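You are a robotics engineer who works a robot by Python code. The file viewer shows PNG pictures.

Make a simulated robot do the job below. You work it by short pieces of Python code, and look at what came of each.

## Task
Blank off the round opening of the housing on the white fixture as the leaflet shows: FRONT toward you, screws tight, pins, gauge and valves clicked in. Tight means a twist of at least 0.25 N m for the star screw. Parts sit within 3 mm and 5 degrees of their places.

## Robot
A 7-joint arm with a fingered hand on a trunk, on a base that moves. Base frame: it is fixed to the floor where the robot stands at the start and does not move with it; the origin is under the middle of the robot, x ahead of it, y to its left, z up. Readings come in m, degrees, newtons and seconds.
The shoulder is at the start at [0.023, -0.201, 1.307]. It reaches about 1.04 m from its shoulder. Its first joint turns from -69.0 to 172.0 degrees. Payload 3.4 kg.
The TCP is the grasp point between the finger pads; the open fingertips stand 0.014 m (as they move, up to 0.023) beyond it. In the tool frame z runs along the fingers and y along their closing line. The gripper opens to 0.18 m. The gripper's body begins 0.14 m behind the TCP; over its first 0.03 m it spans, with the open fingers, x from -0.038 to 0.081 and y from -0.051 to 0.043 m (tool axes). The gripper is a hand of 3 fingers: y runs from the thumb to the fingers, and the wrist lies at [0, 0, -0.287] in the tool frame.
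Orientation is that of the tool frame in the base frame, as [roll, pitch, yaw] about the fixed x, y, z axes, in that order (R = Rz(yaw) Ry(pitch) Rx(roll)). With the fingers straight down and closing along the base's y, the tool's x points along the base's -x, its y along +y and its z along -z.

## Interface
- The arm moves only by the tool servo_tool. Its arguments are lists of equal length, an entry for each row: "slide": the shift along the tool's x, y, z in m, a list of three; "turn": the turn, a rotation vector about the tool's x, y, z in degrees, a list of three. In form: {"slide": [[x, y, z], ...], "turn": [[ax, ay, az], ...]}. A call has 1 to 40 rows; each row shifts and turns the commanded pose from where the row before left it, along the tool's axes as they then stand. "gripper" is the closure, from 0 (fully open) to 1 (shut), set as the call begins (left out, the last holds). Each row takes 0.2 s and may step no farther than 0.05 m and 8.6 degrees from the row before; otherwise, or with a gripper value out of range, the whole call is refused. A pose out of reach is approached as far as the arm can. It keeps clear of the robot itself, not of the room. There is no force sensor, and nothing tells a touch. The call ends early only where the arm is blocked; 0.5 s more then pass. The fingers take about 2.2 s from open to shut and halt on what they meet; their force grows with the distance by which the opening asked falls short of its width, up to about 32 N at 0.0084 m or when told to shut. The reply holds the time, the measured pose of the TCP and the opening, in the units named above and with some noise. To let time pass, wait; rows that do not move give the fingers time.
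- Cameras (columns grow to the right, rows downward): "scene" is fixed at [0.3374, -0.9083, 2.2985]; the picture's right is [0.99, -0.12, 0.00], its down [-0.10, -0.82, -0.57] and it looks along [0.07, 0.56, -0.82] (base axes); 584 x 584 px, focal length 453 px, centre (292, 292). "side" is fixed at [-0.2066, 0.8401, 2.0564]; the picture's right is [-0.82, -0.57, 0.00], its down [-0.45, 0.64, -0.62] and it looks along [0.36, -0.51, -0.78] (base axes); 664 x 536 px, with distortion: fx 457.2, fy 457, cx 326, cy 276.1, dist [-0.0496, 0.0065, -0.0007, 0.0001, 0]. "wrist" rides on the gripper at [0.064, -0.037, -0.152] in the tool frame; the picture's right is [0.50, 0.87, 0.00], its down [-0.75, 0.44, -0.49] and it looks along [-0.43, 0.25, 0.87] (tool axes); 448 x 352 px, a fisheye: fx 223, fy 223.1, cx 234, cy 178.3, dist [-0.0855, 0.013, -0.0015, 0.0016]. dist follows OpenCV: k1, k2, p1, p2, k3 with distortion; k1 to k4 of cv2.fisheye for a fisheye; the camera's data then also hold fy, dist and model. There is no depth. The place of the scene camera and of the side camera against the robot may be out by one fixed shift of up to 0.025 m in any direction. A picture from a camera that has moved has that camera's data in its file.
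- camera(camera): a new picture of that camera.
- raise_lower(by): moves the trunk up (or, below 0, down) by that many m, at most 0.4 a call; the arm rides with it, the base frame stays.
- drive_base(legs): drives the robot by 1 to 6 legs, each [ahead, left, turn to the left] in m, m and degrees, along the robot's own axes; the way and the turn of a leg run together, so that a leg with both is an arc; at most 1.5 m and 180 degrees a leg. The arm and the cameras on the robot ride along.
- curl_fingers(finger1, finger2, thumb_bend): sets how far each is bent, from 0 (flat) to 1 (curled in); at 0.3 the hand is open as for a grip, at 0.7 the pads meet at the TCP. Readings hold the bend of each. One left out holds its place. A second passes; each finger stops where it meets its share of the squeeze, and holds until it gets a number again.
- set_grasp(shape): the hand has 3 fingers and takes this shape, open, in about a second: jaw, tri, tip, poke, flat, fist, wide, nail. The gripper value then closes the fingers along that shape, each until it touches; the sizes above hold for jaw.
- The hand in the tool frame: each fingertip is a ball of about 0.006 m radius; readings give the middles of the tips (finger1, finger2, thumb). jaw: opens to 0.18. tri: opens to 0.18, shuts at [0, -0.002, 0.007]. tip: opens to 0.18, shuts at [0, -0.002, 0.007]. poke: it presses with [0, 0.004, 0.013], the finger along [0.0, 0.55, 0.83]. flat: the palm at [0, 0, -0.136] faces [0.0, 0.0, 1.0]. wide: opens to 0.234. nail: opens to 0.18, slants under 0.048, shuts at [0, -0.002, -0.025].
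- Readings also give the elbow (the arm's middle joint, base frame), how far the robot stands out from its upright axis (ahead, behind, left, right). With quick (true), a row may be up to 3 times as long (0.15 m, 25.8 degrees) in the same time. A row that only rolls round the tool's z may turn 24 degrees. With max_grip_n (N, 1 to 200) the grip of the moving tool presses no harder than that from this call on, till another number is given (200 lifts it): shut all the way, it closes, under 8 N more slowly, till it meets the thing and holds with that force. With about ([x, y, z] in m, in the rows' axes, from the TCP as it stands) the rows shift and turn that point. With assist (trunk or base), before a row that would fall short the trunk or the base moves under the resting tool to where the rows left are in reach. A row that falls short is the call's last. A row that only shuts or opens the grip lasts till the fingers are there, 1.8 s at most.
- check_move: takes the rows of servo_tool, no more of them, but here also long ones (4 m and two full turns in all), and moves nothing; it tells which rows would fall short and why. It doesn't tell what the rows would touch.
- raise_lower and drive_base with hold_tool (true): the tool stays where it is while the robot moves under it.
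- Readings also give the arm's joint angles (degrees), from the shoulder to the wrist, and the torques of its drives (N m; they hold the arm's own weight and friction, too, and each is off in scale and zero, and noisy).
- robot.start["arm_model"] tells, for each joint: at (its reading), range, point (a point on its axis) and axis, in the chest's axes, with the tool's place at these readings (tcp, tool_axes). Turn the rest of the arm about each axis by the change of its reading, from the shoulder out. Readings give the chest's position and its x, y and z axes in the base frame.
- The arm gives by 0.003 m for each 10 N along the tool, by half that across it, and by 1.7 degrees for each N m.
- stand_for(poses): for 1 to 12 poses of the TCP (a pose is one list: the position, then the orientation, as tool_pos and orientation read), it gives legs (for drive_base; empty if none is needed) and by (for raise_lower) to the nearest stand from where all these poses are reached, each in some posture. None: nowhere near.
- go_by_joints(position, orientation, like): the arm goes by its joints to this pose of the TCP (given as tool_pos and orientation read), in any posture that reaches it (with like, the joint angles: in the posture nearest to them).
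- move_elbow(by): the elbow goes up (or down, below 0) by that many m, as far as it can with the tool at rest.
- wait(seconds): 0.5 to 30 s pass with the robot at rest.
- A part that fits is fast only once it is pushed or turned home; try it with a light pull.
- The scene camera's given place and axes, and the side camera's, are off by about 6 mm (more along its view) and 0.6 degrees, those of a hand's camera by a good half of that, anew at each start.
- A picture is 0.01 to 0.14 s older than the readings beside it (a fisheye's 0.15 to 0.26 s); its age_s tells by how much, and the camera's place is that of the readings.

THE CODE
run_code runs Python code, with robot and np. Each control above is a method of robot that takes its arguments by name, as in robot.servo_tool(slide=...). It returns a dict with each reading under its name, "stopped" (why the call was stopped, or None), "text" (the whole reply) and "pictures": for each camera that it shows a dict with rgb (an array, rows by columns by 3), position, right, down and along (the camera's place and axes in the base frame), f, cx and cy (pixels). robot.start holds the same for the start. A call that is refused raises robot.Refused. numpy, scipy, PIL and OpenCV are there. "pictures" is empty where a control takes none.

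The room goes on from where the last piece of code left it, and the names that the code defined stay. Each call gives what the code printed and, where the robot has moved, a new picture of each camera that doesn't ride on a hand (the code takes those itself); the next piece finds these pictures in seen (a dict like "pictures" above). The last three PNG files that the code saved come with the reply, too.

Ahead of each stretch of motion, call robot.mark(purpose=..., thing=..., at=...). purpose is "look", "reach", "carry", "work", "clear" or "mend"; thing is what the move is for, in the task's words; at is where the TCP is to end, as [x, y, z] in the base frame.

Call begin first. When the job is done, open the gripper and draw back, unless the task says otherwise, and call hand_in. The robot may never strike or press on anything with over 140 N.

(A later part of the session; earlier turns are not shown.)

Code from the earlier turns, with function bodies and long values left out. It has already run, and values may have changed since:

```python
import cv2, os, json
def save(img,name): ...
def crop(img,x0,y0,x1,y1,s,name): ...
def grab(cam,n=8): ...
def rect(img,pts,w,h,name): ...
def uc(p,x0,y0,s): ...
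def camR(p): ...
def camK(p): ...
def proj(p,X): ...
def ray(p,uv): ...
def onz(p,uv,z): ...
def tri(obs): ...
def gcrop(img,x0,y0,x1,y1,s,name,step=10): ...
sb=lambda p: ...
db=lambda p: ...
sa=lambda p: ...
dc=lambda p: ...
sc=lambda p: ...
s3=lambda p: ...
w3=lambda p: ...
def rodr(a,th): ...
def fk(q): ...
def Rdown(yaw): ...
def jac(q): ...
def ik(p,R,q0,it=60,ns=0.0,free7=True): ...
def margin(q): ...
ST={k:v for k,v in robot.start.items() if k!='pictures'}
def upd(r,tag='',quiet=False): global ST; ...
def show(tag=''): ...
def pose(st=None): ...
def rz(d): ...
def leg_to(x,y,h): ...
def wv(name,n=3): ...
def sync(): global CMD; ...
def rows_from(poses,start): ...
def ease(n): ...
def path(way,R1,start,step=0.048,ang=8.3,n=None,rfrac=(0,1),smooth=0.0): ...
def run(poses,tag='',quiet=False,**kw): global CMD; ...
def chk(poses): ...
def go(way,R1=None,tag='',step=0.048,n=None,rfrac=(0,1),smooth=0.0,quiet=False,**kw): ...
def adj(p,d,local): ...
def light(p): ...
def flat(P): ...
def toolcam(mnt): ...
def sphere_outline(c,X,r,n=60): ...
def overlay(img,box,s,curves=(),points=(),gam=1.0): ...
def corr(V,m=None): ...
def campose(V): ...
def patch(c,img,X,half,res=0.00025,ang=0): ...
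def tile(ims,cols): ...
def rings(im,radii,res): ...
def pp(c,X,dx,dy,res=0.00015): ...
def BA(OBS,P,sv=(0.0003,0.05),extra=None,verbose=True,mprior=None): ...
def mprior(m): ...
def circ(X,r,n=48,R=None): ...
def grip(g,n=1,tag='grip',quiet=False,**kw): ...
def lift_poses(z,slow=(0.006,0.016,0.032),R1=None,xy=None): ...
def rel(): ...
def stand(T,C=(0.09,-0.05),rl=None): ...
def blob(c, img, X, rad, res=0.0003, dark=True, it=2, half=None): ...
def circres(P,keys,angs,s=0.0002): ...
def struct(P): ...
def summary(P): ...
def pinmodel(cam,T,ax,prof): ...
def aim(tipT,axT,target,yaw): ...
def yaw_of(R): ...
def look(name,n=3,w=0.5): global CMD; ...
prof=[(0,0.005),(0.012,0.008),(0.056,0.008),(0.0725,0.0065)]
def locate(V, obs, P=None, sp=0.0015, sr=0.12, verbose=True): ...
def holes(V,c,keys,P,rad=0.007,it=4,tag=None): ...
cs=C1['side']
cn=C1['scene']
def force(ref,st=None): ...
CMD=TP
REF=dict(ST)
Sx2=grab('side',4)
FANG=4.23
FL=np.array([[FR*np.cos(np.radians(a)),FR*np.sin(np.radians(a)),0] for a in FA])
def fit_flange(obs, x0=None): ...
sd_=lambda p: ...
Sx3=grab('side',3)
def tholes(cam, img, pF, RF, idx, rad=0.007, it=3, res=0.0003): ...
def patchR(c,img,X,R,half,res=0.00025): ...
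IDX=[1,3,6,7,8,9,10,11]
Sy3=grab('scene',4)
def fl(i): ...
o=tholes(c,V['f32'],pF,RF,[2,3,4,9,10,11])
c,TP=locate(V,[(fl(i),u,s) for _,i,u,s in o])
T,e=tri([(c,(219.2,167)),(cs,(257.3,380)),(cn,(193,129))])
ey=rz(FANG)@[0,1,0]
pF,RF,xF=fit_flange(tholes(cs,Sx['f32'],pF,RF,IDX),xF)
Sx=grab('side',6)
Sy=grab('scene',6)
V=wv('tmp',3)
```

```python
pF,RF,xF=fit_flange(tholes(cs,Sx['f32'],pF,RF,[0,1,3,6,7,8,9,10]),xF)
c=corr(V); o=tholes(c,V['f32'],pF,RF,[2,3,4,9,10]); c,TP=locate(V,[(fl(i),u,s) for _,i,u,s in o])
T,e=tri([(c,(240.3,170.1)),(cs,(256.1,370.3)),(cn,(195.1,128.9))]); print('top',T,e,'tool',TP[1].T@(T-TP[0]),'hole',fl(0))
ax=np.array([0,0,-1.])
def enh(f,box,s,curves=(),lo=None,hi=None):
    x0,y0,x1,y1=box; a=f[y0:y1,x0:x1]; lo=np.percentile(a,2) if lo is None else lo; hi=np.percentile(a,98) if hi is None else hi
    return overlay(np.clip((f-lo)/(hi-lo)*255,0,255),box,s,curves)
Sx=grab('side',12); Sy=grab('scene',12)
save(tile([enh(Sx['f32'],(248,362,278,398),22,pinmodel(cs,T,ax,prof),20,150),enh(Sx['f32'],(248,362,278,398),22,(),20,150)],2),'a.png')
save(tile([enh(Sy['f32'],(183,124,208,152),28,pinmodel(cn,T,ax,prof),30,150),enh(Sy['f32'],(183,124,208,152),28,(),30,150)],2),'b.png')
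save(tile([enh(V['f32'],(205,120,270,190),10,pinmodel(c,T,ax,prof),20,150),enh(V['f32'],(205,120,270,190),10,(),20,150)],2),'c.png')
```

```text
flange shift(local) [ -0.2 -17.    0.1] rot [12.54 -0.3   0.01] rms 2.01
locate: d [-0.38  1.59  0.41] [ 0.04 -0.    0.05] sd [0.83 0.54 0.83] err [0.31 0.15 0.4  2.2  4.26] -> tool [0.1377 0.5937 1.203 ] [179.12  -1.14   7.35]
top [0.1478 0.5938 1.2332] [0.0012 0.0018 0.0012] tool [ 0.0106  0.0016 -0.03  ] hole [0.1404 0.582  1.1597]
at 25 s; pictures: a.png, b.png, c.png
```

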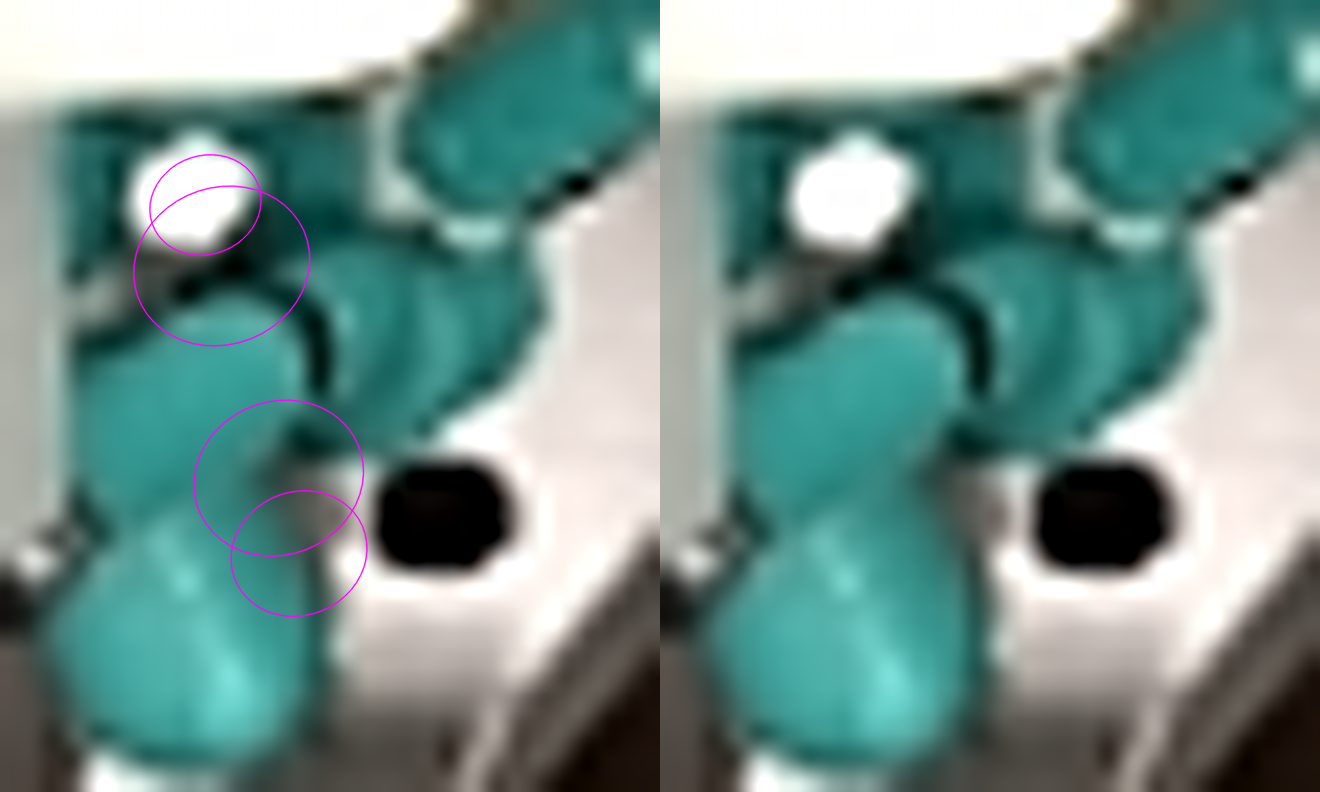

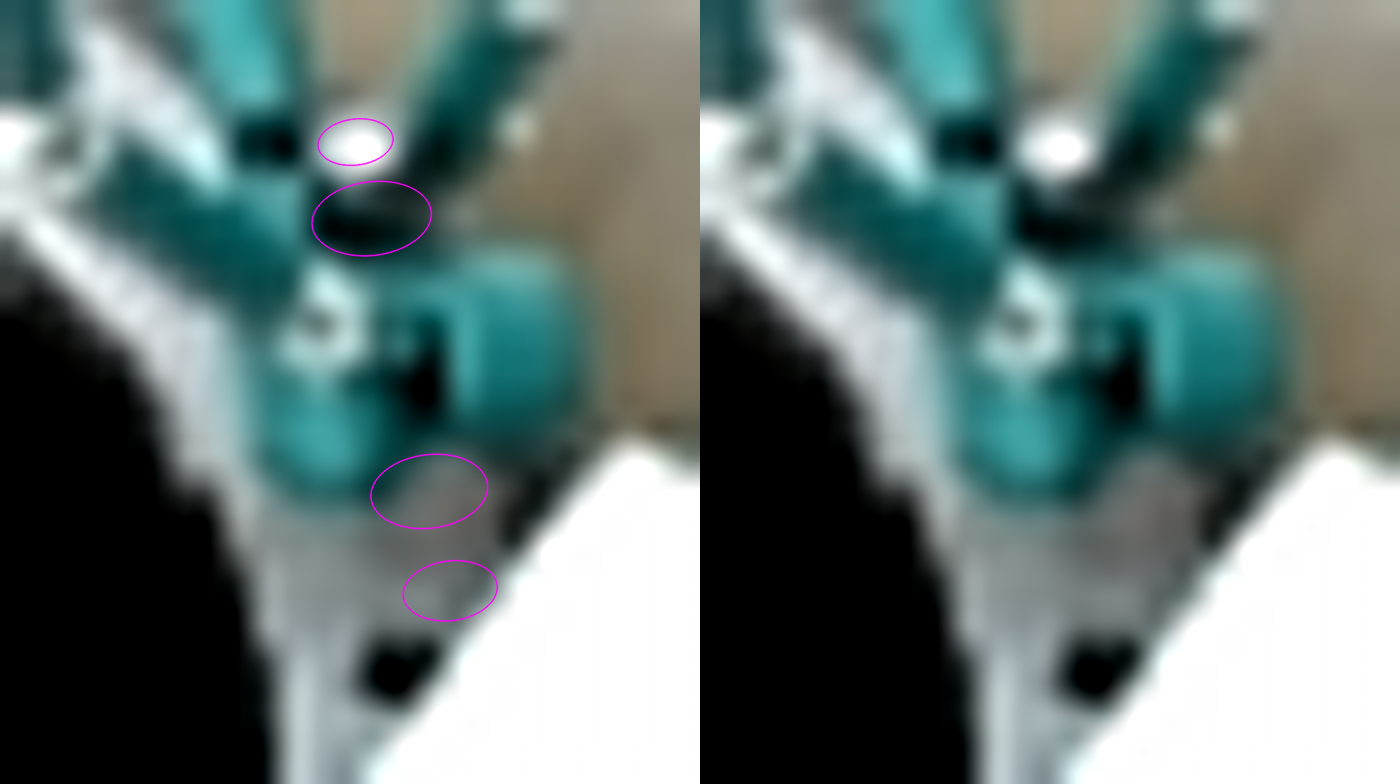

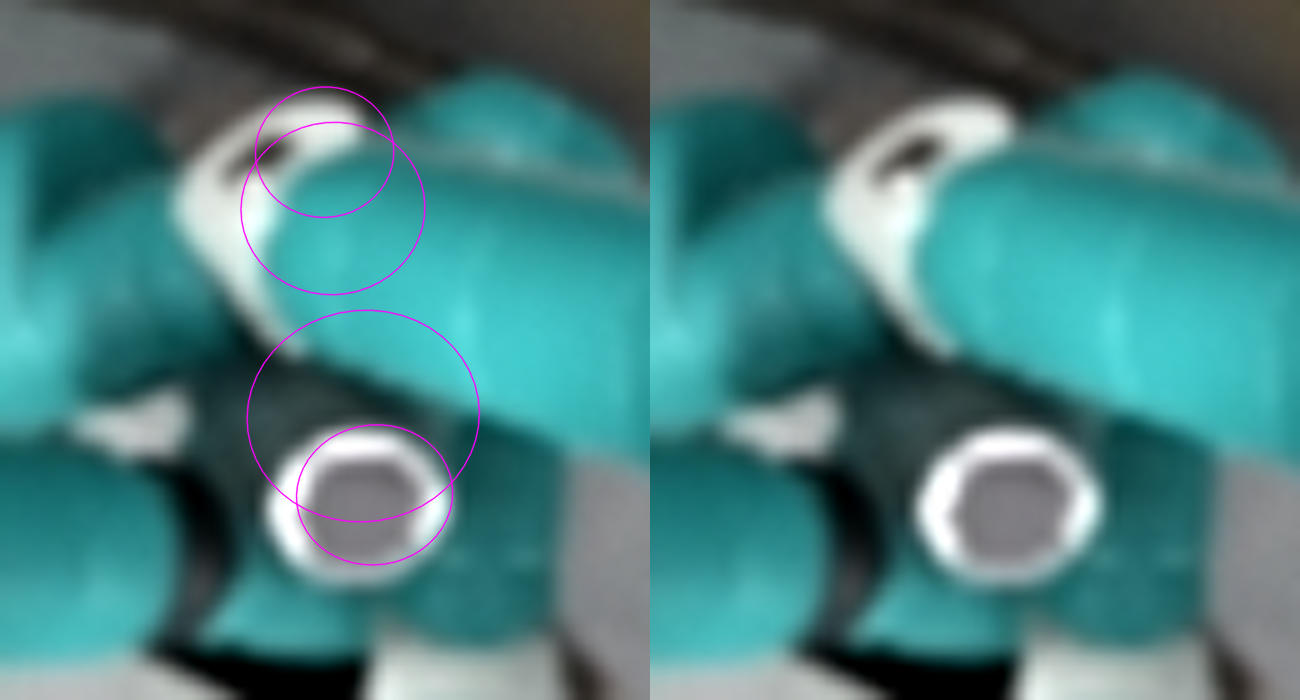

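```python
pF,RF,xF=fit_flange(tholes(cs,Sx3['f32'],pF,RF,IDX),xF)
def Rtilt(): return RF@rz(-FANG)
def Rfl(yaw): return Rtilt()@Rdown(yaw)
CMD=TP
nF=RF[:,2]; Rn=Rfl(7.4)
tip0=np.array([0.010,0.002,0.043])
p=fl(0)+nF*0.030-Rn@tip0
ps=path([CMD[0]+[0,0,0.02],p],Rn,CMD,step=0.012,smooth=0.01,rfrac=(0.2,1)); print(len(ps),chk(ps))
r=run(ps,'lift+tilt'); V=look('f0_c'); show()
Sx=grab('side',10); Sy=grab('scene',10)
pF,RF,xF=fit_flange(tholes(cs,Sx['f32'],pF,RF,[1,3,6,7,8,9,10]),xF)
save(overlay(V['rgb'],(0,0,448,352),2,gam=0.8),'a.png')
gcrop((255*(Sx['f32']/255)**0.65).astype(np.uint8),235,345,295,400,16,'b.png',5); gcrop(Sy['rgb'],170,108,215,158,20,'c.png',5)
```

```text
flange shift(local) [ -0.1 -17.2  -1.9] rot [12.15 -0.17 -0.02] rms 0.79
5 every row is in reach
fingertips at the last pose, as now bent (base frame): [[0.12, 0.592, 1.242], [0.161, 0.566, 1.236], [0.134, 0.545, 1.228]]
[lift+tilt] t=26.8 stop=None pos=[0.1313, 0.5656, 1.2298] ori=[-167.9, -1.1, 7.1] w=0.0001 base=[0.0853, -0.0774, 143.8]
    q=[27.3, 122.8, -34.5, 111.8, -74.6, 70.1, 51.4] tau=[3.25, 14.36, 6.63, -2.66, 0.26, -0.04, 0.21] chestz=1.4062
    tips=[[0.0011, -0.0128, 0.0051], [0.0149, 0.0026, 0.0017], [-0.0006, 0.0064, 0.0049]] bend=[0.73, 0.75, 0.7]
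[] t=27.4 stop=None pos=[0.1314, 0.5652, 1.23] ori=[-167.7, -1.0, 7.1] w=0.0001 base=[0.0853, -0.0774, 143.8]
    q=[27.2, 122.9, -34.4, 111.9, -74.7, 70.1, 51.4] tau=[3.0, 13.84, 6.49, -2.86, 0.3, 0.06, 0.19] chestz=1.4062
    tips=[[0.0011, -0.0128, 0.0051], [0.0149, 0.0026, 0.0017], [-0.0006, 0.0064, 0.0049]] bend=[0.73, 0.75, 0.7]
flange shift(local) [ -0.1 -17.6  -1.1] rot [12.73 -0.05  0.01] rms 0.2
at 29 s; pictures: scene, side, a.png, b.png, c.png
```

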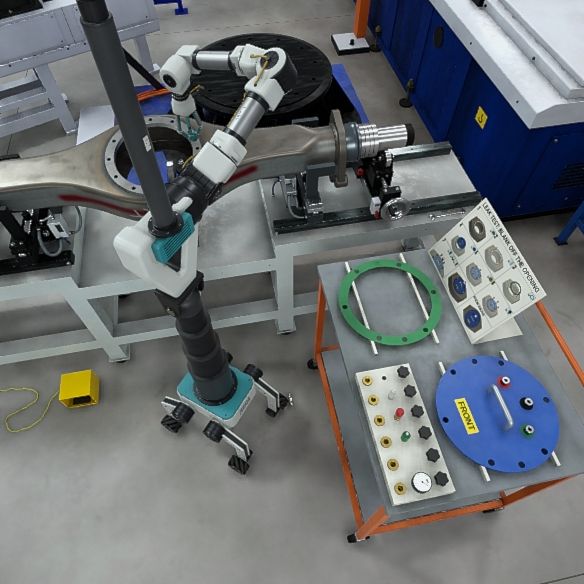

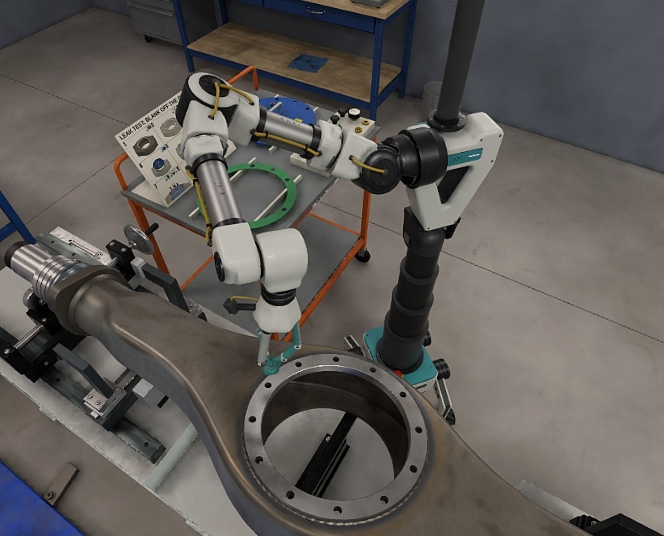

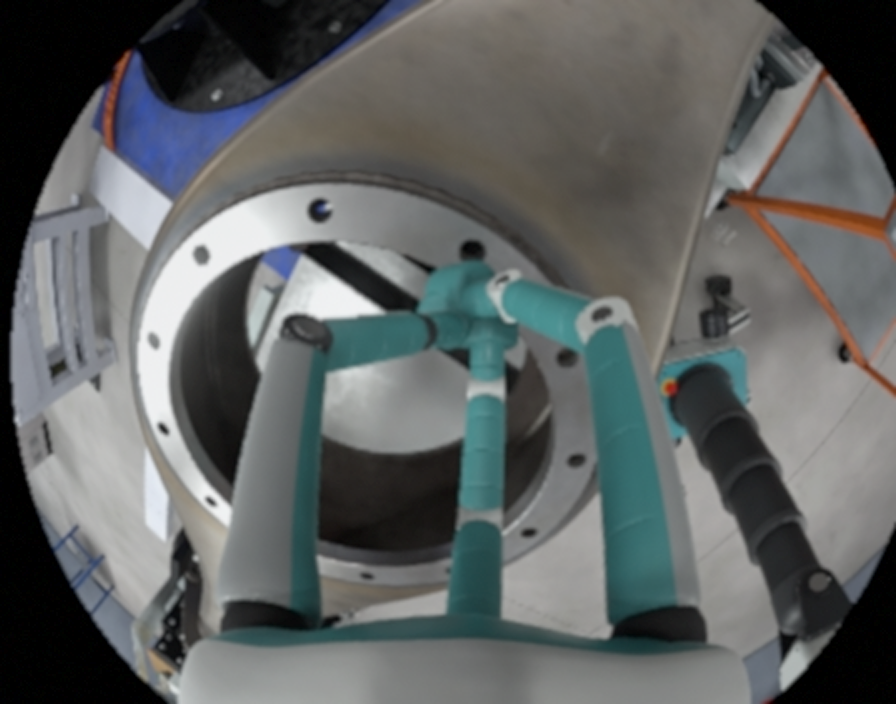

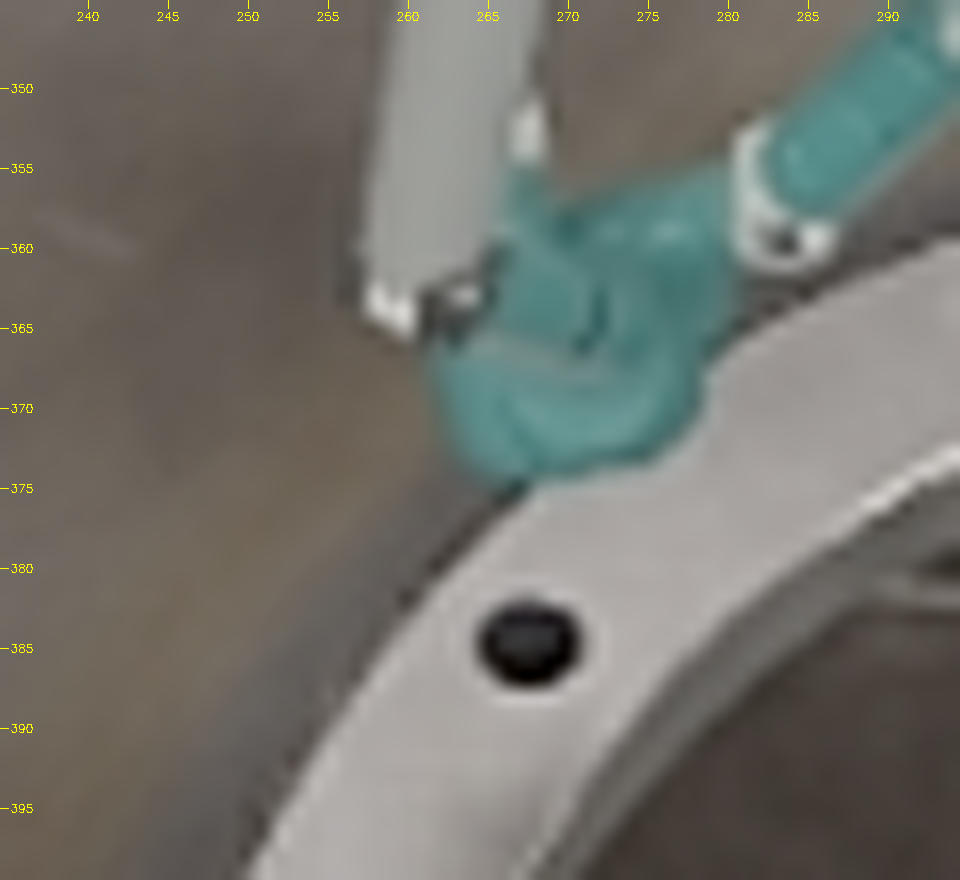

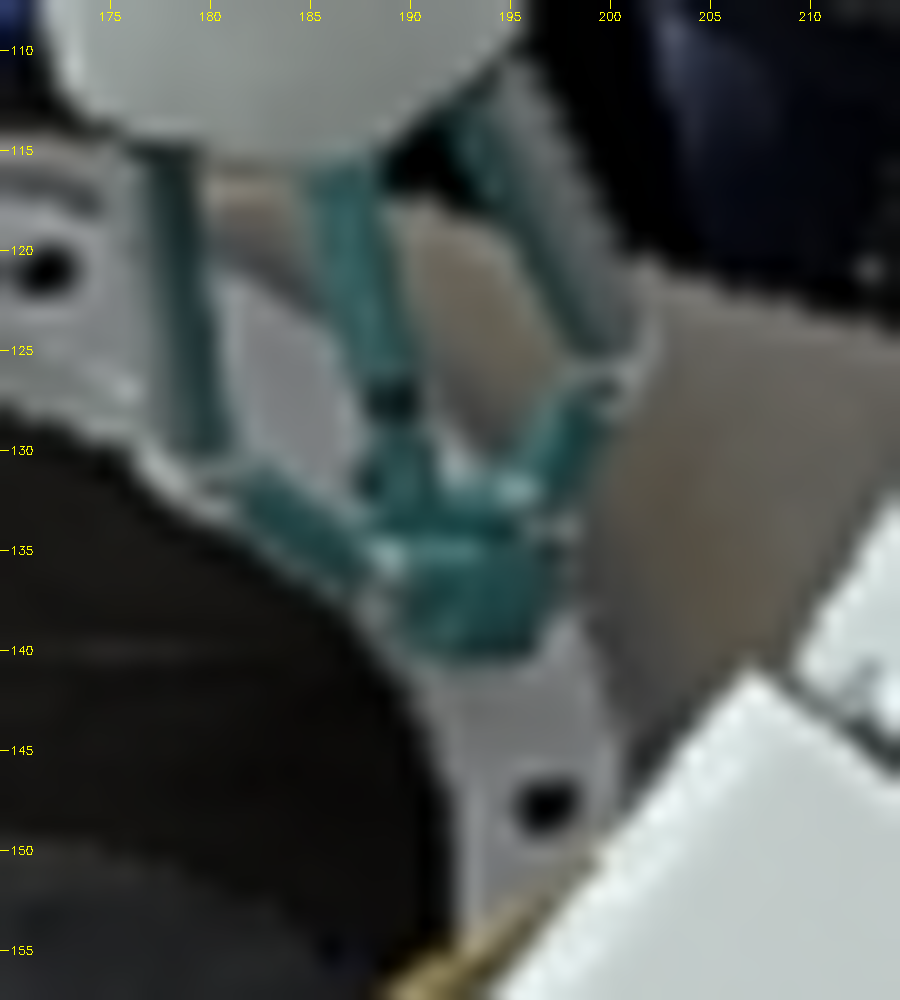

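```python
Sy=grab('scene',8); Sx=grab('side',8); V=wv('tmp',4)
save(np.hstack([overlay(Sy3['rgb'],(230,340,340,450),7),overlay(Sy['rgb'],(230,340,340,450),7)]),'a.png')
gcrop(V['rgb'],320,80,430,200,8,'b.png')
d=np.abs(Sy['f32']/Sy['f32'].mean()-Sy3['f32']/Sy3['f32'].mean()).mean(2); d2=np.abs(Sx['f32']/Sx['f32'].mean()-Sx3['f32']/Sx3['f32'].mean()).mean(2)
save(np.clip(np.hstack([d[:536],d2])*600,0,255).astype(np.uint8),'c.png')
```

```text
at 33 s; pictures: a.png, b.png, c.png
```

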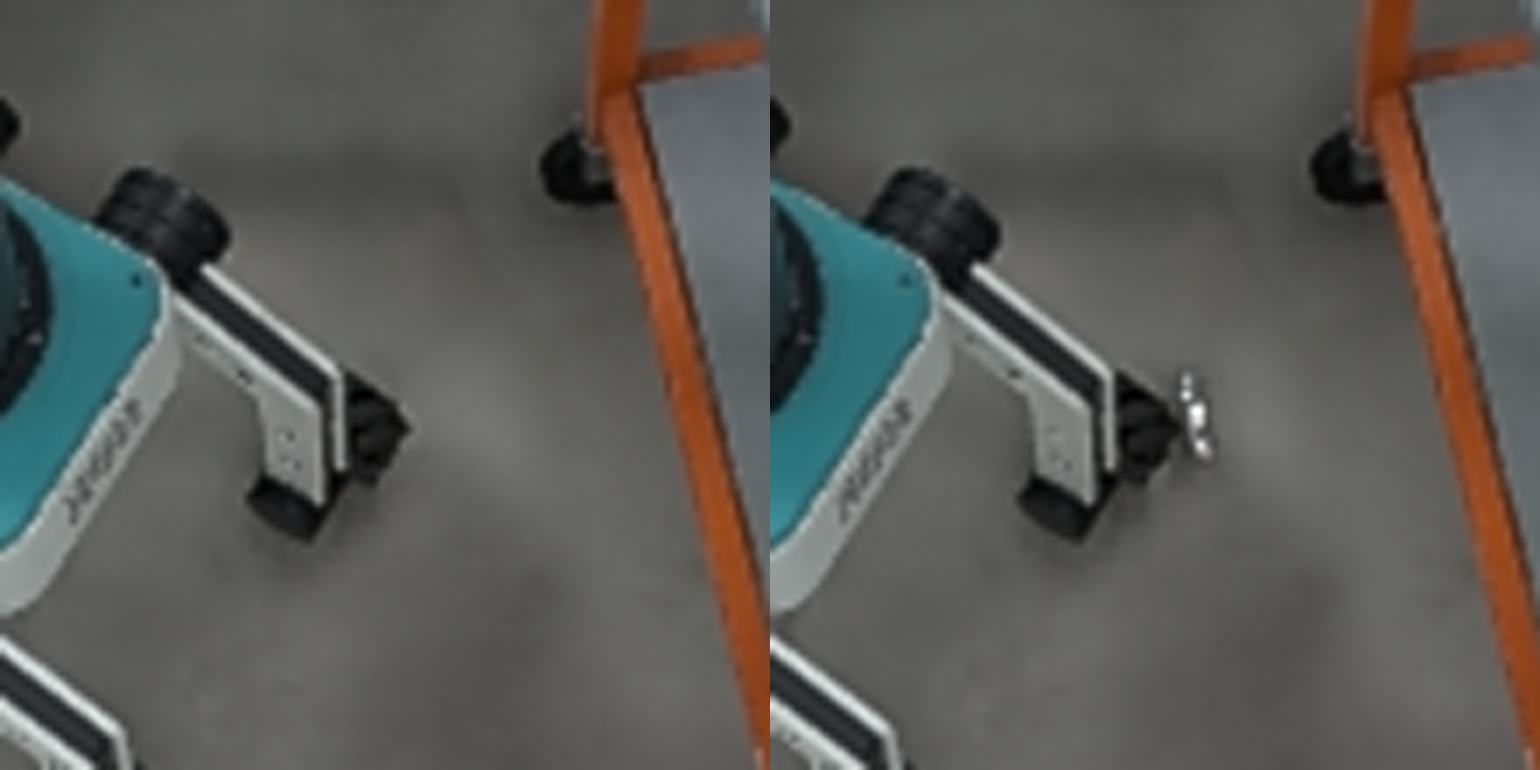

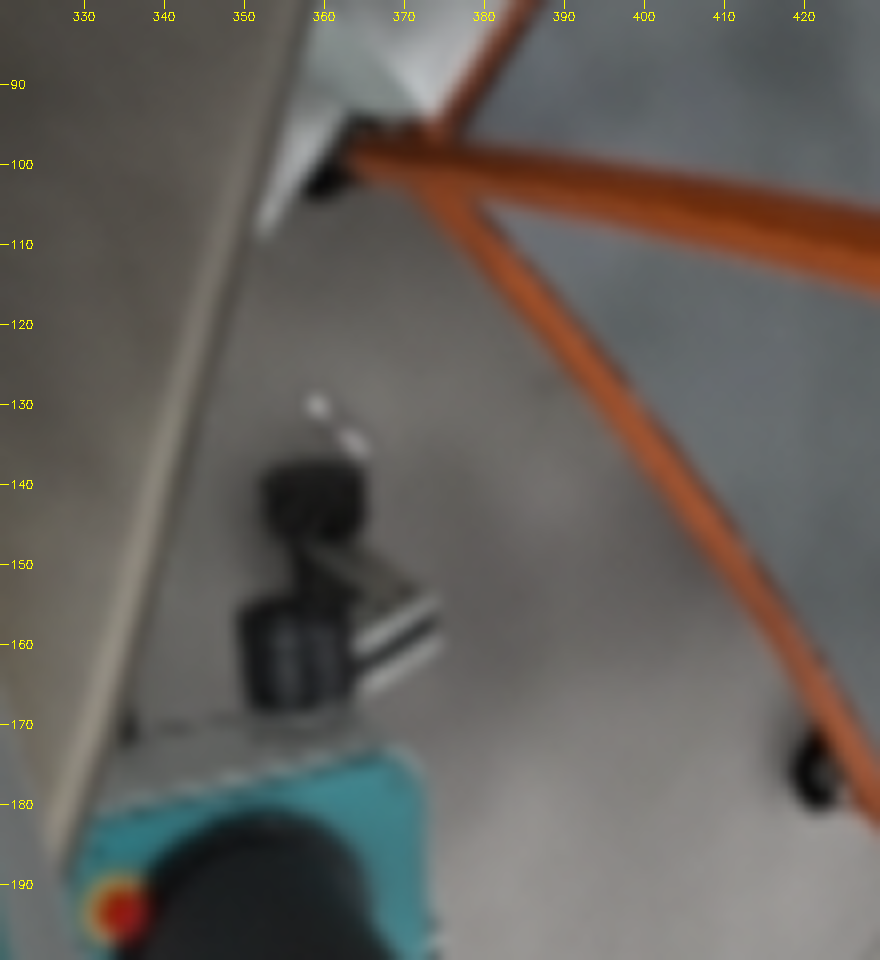

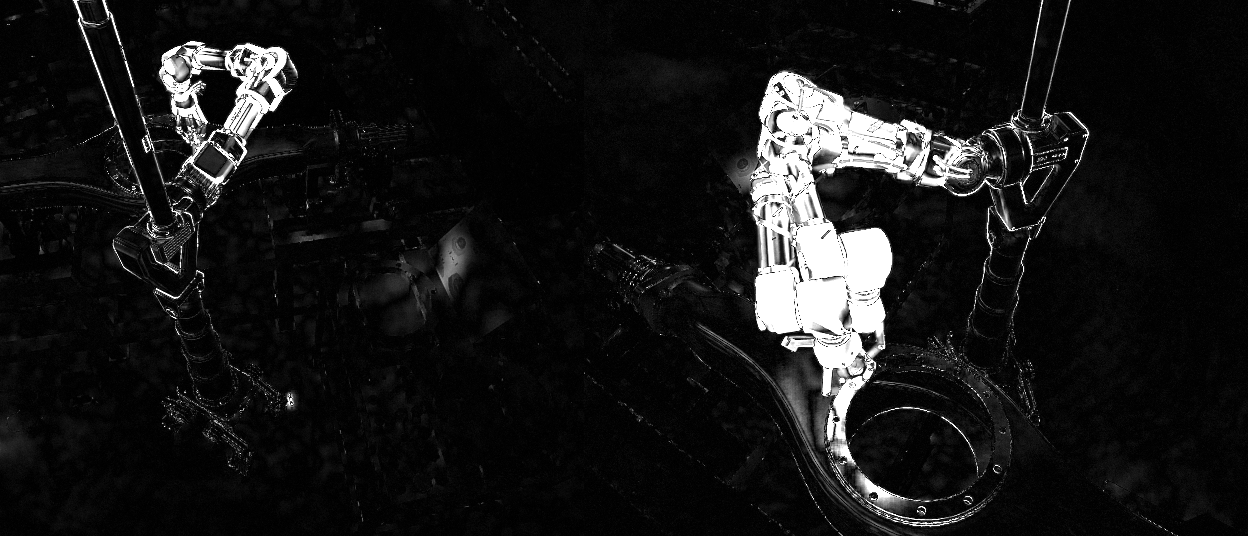

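```python
E=onz(cn,[uc((1184-770,372),230,340,7),uc((1208-770,462),230,340,7)],0.008); print(E,np.linalg.norm(E[0]-E[1]))
c=corr(V); print(onz(c,[(358.5,129.5),(365,136.5)],0.008))
print('wheel corner',onz(cn,[uc((410,428),230,340,7)],0.04))
PIN=E.mean(0); 
def chest(x,y,h,z): 
    R=rz(h); return np.array([x,y,z])+R@[0.0,-0.008,0],R
def skeleton(q,ch):
    p,R,ps,axs=fk(q); t,Rc=ch; W=lambda X:np.array(X)@Rc.T+t
    w5=ps[4]+axs[4]*((ps[5]-ps[4])@axs[4])
    return dict(sh=W(ps[1]),el=W(ps[3]),w5=W(w5),w6=W(ps[5]),palm=W(p-R[:,2]*0.15),cam=W(p+R@[0.085,-0.05,-0.17]),tcp=W(p))
def cartd(X): # distance in front of the cart's front face (only matters below z 1.0)
    return -(rz(-4.25)@(X-np.array([0.567,0.157,0])))[0]
for (x,y,h) in [(-0.05,-0.12,90),(0.0,-0.22,105),(-0.05,-0.2,90),(0.05,-0.32,120)]:
    print('stand',x,y,h,'rel',(rz(-h)@(PIN-[x,y,0]))[:2])
    ch=chest(x,y,h,0.90)
    for q0 in ([0,50,-60,60,0,0,0],[-20,30,0,60,0,-30,0],[30,50,-100,60,0,20,0]):
        q,e=ik(ch[1].T@(PIN+[0,0,0.007]-ch[0]),ch[1].T@Rdown(95),q0,ns=0.0); s=skeleton(q,ch)
        print('  ',q.round(0),round(e,4),{k:round(cartd(v),2) for k,v in s.items()},s['el'])
print(robot.stand_for(poses=[[PIN[0],PIN[1],0.014,180,0,95]]))
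```

```text
[[ 0.4217  0.0001  0.008 ]
 [ 0.4316 -0.072   0.008 ]] 0.07271161488375083
[[ 0.4243  0.0018  0.008 ]
 [ 0.4277 -0.069   0.008 ]]
wheel corner [[ 0.4128 -0.0553  0.04  ]]
stand -0.05 -0.12 90 rel [ 0.0841 -0.4766]
   [-28.  18.   7.  70.  28. -47.  68.] 0.0 {'sh': np.float64(0.43), 'el': np.float64(0.32), 'w5': np.float64(0.22), 'w6': np.float64(0.15), 'palm': np.float64(0.15), 'cam': np.float64(0.21), 'tcp': np.float64(0.15)} [ 0.2775 -0.2415  0.565 ]
   [-18.   3.  33.  68.  16. -55.  45.] 0.0 {'sh': np.float64(0.43), 'el': np.float64(0.4), 'w5': np.float64(0.2), 'w6': np.float64(0.15), 'palm': np.float64(0.15), 'cam': np.float64(0.21), 'tcp': np.float64(0.15)} [ 0.1914 -0.1962  0.5296]
   [   6.   55.  -96.   54.  -59.    2. -123.] 0.0 {'sh': np.float64(0.43), 'el': np.float64(0.14), 'w5': np.float64(0.1), 'w6': np.float64(0.15), 'palm': np.float64(0.15), 'cam': np.float64(0.21), 'tcp': np.float64(0.15)} [ 0.4482 -0.0784  0.6567]
stand 0.0 -0.22 105 rel [ 0.0674 -0.4597]
   [-27.  10.  18.  72.  22. -50.  74.] 0.0 {'sh': np.float64(0.4), 'el': np.float64(0.3), 'w5': np.float64(0.22), 'w6': np.float64(0.15), 'palm': np.float64(0.15), 'cam': np.float64(0.21), 'tcp': np.float64(0.15)} [ 0.2996 -0.27    0.5517]
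   [-17.  -2.  40.  70.  12. -56.  54.] 0.0 {'sh': np.float64(0.4), 'el': np.float64(0.37), 'w5': np.float64(0.21), 'w6': np.float64(0.15), 'palm': np.float64(0.15), 'cam': np.float64(0.21), 'tcp': np.float64(0.15)} [ 0.2214 -0.2359  0.5266]
   [  12.   54. -107.   57.  -62.   -3.  -98.] 0.0 {'sh': np.float64(0.4), 'el': np.float64(0.12), 'w5': np.float64(0.09), 'w6': np.float64(0.15), 'palm': np.float64(0.15), 'cam': np.float64(0.21), 'tcp': np.float64(0.15)} [ 0.4649 -0.0343  0.6577]
stand -0.05 -0.2 90 rel [ 0.1641 -0.4766]
   [-19.  20.   2.  66.  27. -50.  71.] 0.0 {'sh': np.float64(0.44), 'el': np.float64(0.31), 'w5': np.float64(0.22), 'w6': np.float64(0.15), 'palm': np.float64(0.15), 'cam': np.float64(0.21), 'tcp': np.float64(0.15)} [ 0.2881 -0.2652  0.5508]
   [-10.   5.  31.  63.  11. -57.  48.] 0.0 {'sh': np.float64(0.44), 'el': np.float64(0.39), 'w5': np.float64(0.2), 'w6': np.float64(0.15), 'palm': np.float64(0.15), 'cam': np.float64(0.21), 'tcp': np.float64(0.15)} [ 0.2006 -0.2191  0.5207]
   [  18.   52. -105.   50.  -55.    7. -121.] 0.0 {'sh': np.float64(0.44), 'el': np.float64(0.15), 'w5': np.float64(0.1), 'w6': np.float64(0.15), 'palm': np.float64(0.15), 'cam': np.float64(0.21), 'tcp': np.float64(0.15)} [ 0.4364 -0.1083  0.6526]
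stand 0.05 -0.32 120 rel [ 0.0577 -0.4682]
   [  4.  55. -94.  55. -73.   1. -79.] 0.0 {'sh': np.float64(0.38), 'el': np.float64(0.12), 'w5': np.float64(0.09), 'w6': np.float64(0.15), 'palm': np.float64(0.15), 'cam': np.float64(0.21), 'tcp': np.float64(0.15)} [ 0.4649 -0.0406  0.6572]
   [-14.  -4.  47.  69.  10. -57.  63.] 0.0 {'sh': np.float64(0.38), 'el': np.float64(0.34), 'w5': np.float64(0.21), 'w6': np.float64(0.15), 'palm': np.float64(0.15), 'cam': np.float64(0.21), 'tcp': np.float64(0.15)} [ 0.2537 -0.2676  0.523 ]
   [  4.  55. -97.  57. -57.  -2. -94.] 0.0 {'sh': np.float64(0.38), 'el': np.float64(0.12), 'w5': np.float64(0.09), 'w6': np.float64(0.15), 'palm': np.float64(0.15), 'cam': np.float64(0.21), 'tcp': np.float64(0.15)} [ 0.4662 -0.0417  0.6578]
{'stopped': None, 'text': 'legs: [[-0.3, 0.075, 0.0]]\nby: -0.5', 'legs': [[-0.3, 0.075, 0.0]], 'by': -0.5, 'pictures': {}}
at 35 s; pictures: scene, side
```

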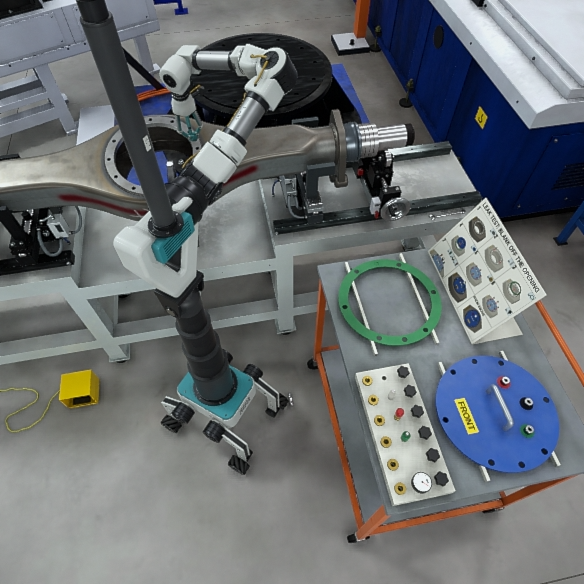

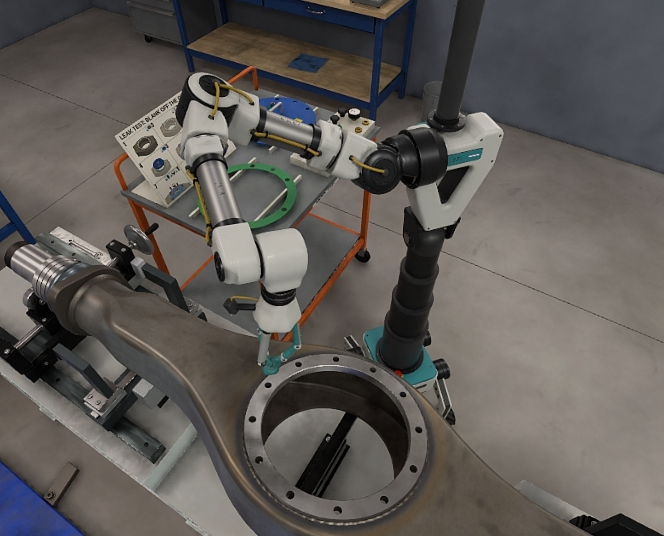

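```python
robot.mark(purpose='mend',thing='first guide pin, fallen on the floor',at=[0.4265,-0.035,0.014])
sync()
r=go([0.15,0.55,1.315],Rdown(0),'up',gripper=0.70,max_grip_n=10)
L=leg_to(-0.08,-0.2,92); print(L)
r=upd(robot.drive_base(legs=[L]),'drive'); sync()
for yw in(-85,95):
    ps=path([[0.42,-0.035,0.62]],Rdown(yw),CMD); print(yw,len(ps),chk(ps))
Sy=grab('scene',6); save(overlay(Sy['rgb'],(260,370,320,430),14),'a.png')
```

```text
[up] t=36.3 stop=None pos=[0.1504, 0.5497, 1.3142] ori=[179.8, 0.1, 0.2] w=0.0529 base=[0.0852, -0.0774, 143.8]
    q=[25.1, 125.3, -28.1, 98.9, -58.6, 86.7, 45.5] tau=[3.09, 14.46, 6.49, -3.65, 0.35, 0.02, 0.15] chestz=1.4062
    tips=[[0.0297, 0.0171, 0.0071], [-0.0286, 0.0161, 0.008], [0.0004, -0.0338, 0.007]] bend=[0.58, 0.58, 0.58]
[-0.03213080532028544, 0.21046101602768416, -51.80000000000001]
[drive] t=39.3 stop=None pos=[0.4573, 0.1286, 1.3135] ori=[179.7, 0.0, -52.5] w=0.0529 base=[-0.0814, -0.1979, 91.3]
    q=[24.9, 125.2, -28.2, 98.6, -58.8, 86.8, 45.3] tau=[3.41, 15.39, 6.69, -3.42, 0.53, 0.15, 0.22] chestz=1.4082
    tips=[[0.0297, 0.0171, 0.0071], [-0.0286, 0.0161, 0.008], [0.0004, -0.0338, 0.007]] bend=[0.58, 0.58, 0.58]
-85 17 every row is in reach
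fingertips at the last pose, as now bent (base frame): [[0.407, -0.066, 0.613], [0.403, -0.008, 0.612], [0.454, -0.033, 0.613]]
95 19 every row is in reach
fingertips at the last pose, as now bent (base frame): [[0.436, -0.006, 0.613], [0.44, -0.064, 0.612], [0.388, -0.039, 0.613]]
at 39 s; pictures: scene, side, a.png
```

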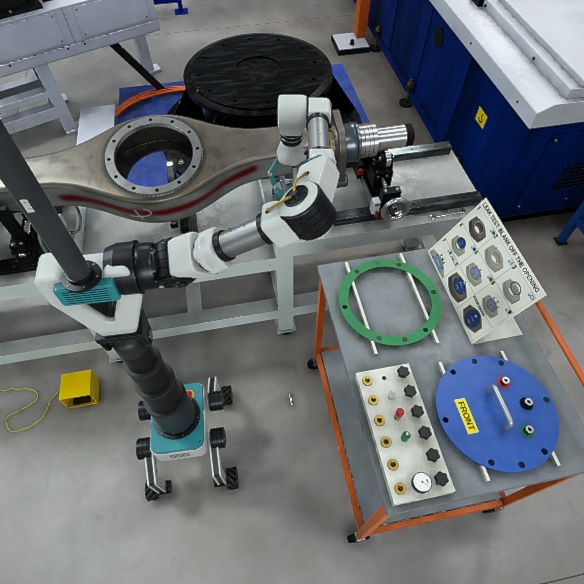

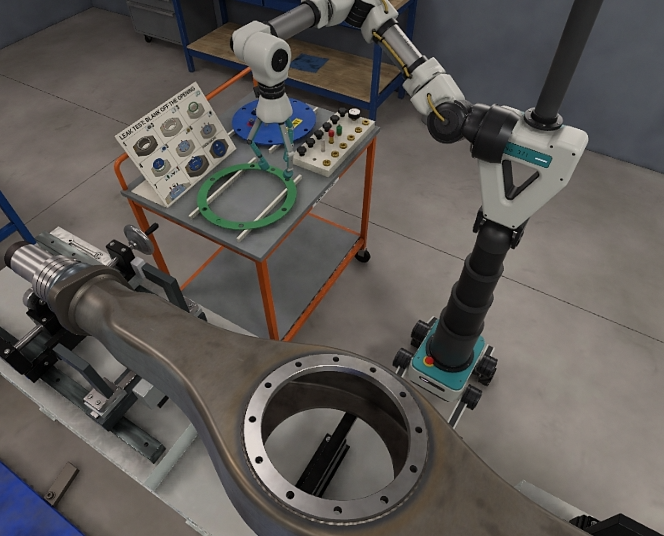

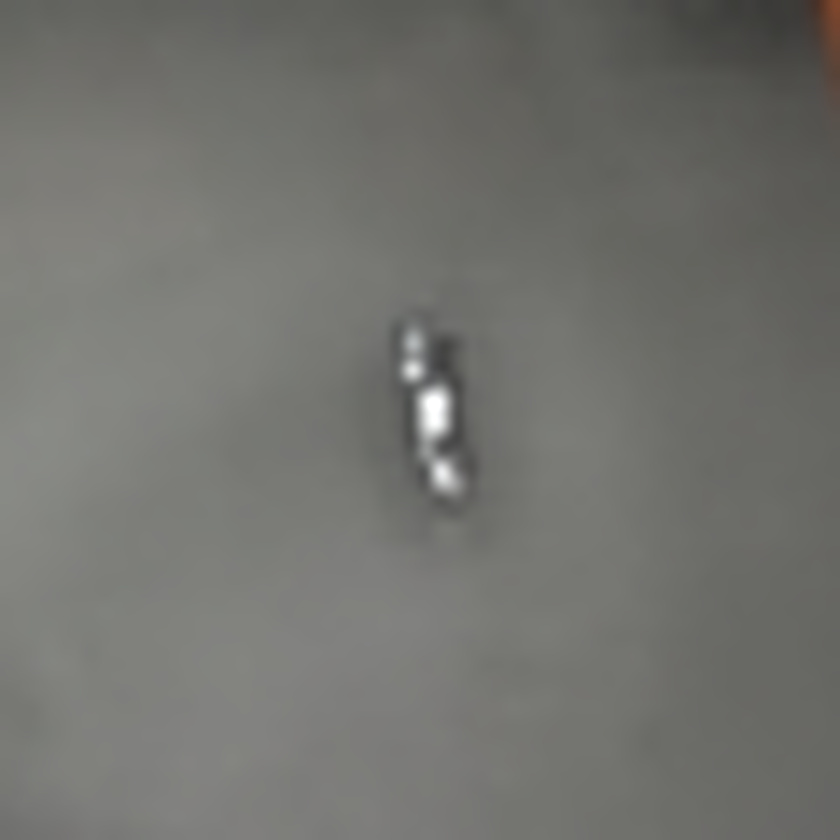

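```python
r=go([[0.42,0.04,1.15],[0.42,-0.035,0.85],[0.424,-0.035,0.62]],Rdown(-85),'reach down',smooth=0.1)
def skel_now():
    return skeleton(np.array(ST['joint angles']),(np.array(ST['chest position']),np.array(ST['chest axes']).T))
s=skel_now(); print({k:(v.round(2),round(cartd(v),3)) for k,v in s.items()},ST['elbow'],ST['trunk travel left (down, up)'],ST['stands out'])
```

```text
[reach down] t=43.9 stop=None pos=[0.4278, -0.0359, 0.6194] ori=[-179.8, 0.0, -85.0] w=0.0529 base=[-0.0817, -0.1978, 91.3]
    q=[18.1, 70.1, -92.8, 72.3, -99.5, 15.6, 97.0] tau=[4.45, 15.8, 0.89, 1.27, -0.17, 0.19, 0.23] chestz=1.4078
    tips=[[0.0297, 0.0171, 0.0071], [-0.0286, 0.0161, 0.008], [0.0004, -0.0338, 0.007]] bend=[0.58, 0.58, 0.58]
{'sh': (array([ 0.12, -0.17,  1.41]), np.float64(0.472)), 'el': (array([ 0.47, -0.12,  1.25]), np.float64(0.119)), 'w5': (array([ 0.48, -0.02,  0.91]), np.float64(0.095)), 'w6': (array([ 0.42, -0.04,  0.91]), np.float64(0.161)), 'palm': (array([ 0.42, -0.04,  0.77]), np.float64(0.159)), 'cam': (array([ 0.48, -0.12,  0.79]), np.float64(0.109)), 'tcp': (array([ 0.42, -0.04,  0.62]), np.float64(0.158))} [0.4682, -0.1203, 1.2554] [-0.513, 0.029] [0.28, 0.286, 0.264, 0.639]
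at 44 s; pictures: scene, side
```

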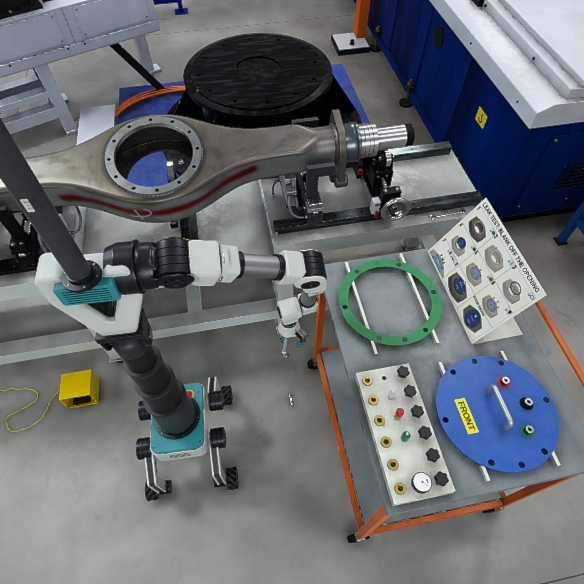

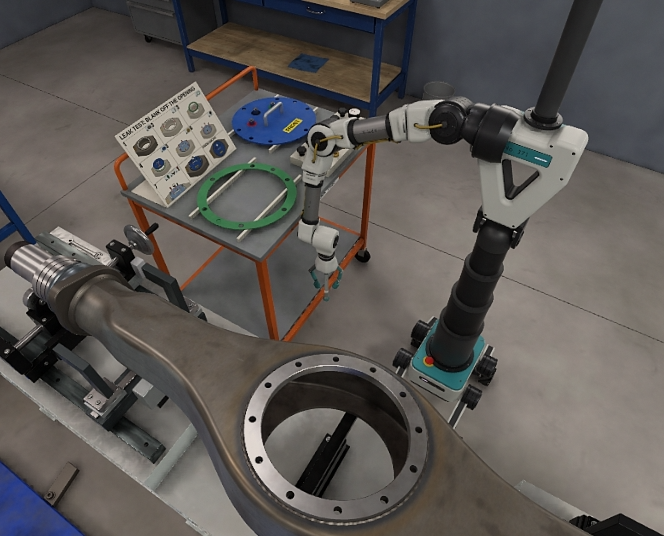

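```python
r=upd(robot.raise_lower(by=-0.4),'lower'); print(ST['stands out'])
if not r['stopped']:
    r=upd(robot.raise_lower(by=-0.1),'lower'); print(ST['stands out'],ST['trunk travel left (down, up)'])
V=look('floor_a',4); c=corr(V); print(CMD[0])
save(overlay(V['rgb'],(0,0,448,352),2),'a.png')
save(patch(c,V['rgb'],np.array([0.4265,-0.035,0.008]),0.06,0.00012),'b.png')
```

```text
[lower] t=49.3 stop=None pos=[0.4251, -0.0344, 0.2217] ori=[-179.9, -0.1, -85.0] w=0.0529 base=[-0.0817, -0.1978, 91.3]
    q=[-0.8, 71.8, -54.6, 78.0, -114.6, 14.6, 100.7] tau=[-0.53, 15.13, 0.02, 1.32, -0.06, 0.21, 0.16] chestz=1.0093
    tips=[[0.0297, 0.0171, 0.0071], [-0.0286, 0.0161, 0.008], [0.0004, -0.0338, 0.007]] bend=[0.58, 0.58, 0.58]
[0.4, 0.285, 0.264, 0.646]
[lower] t=51.2 stop=None pos=[0.4235, -0.035, 0.1224] ori=[-180.0, -0.1, -85.1] w=0.0529 base=[-0.0817, -0.1977, 91.3]
    q=[-20.9, 60.5, -13.6, 80.0, -114.1, 19.9, 81.2] tau=[-5.43, 8.48, 0.81, 1.47, 0.0, 0.04, 0.21] chestz=0.9046
    tips=[[0.0297, 0.0171, 0.0071], [-0.0286, 0.0161, 0.008], [0.0004, -0.0338, 0.007]] bend=[0.58, 0.58, 0.58]
[0.583, 0.285, 0.264, 0.636] [-0.013, 0.529]
[ 0.4239 -0.0371  0.1212]
at 52 s; pictures: scene, side, a.png, b.png
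```

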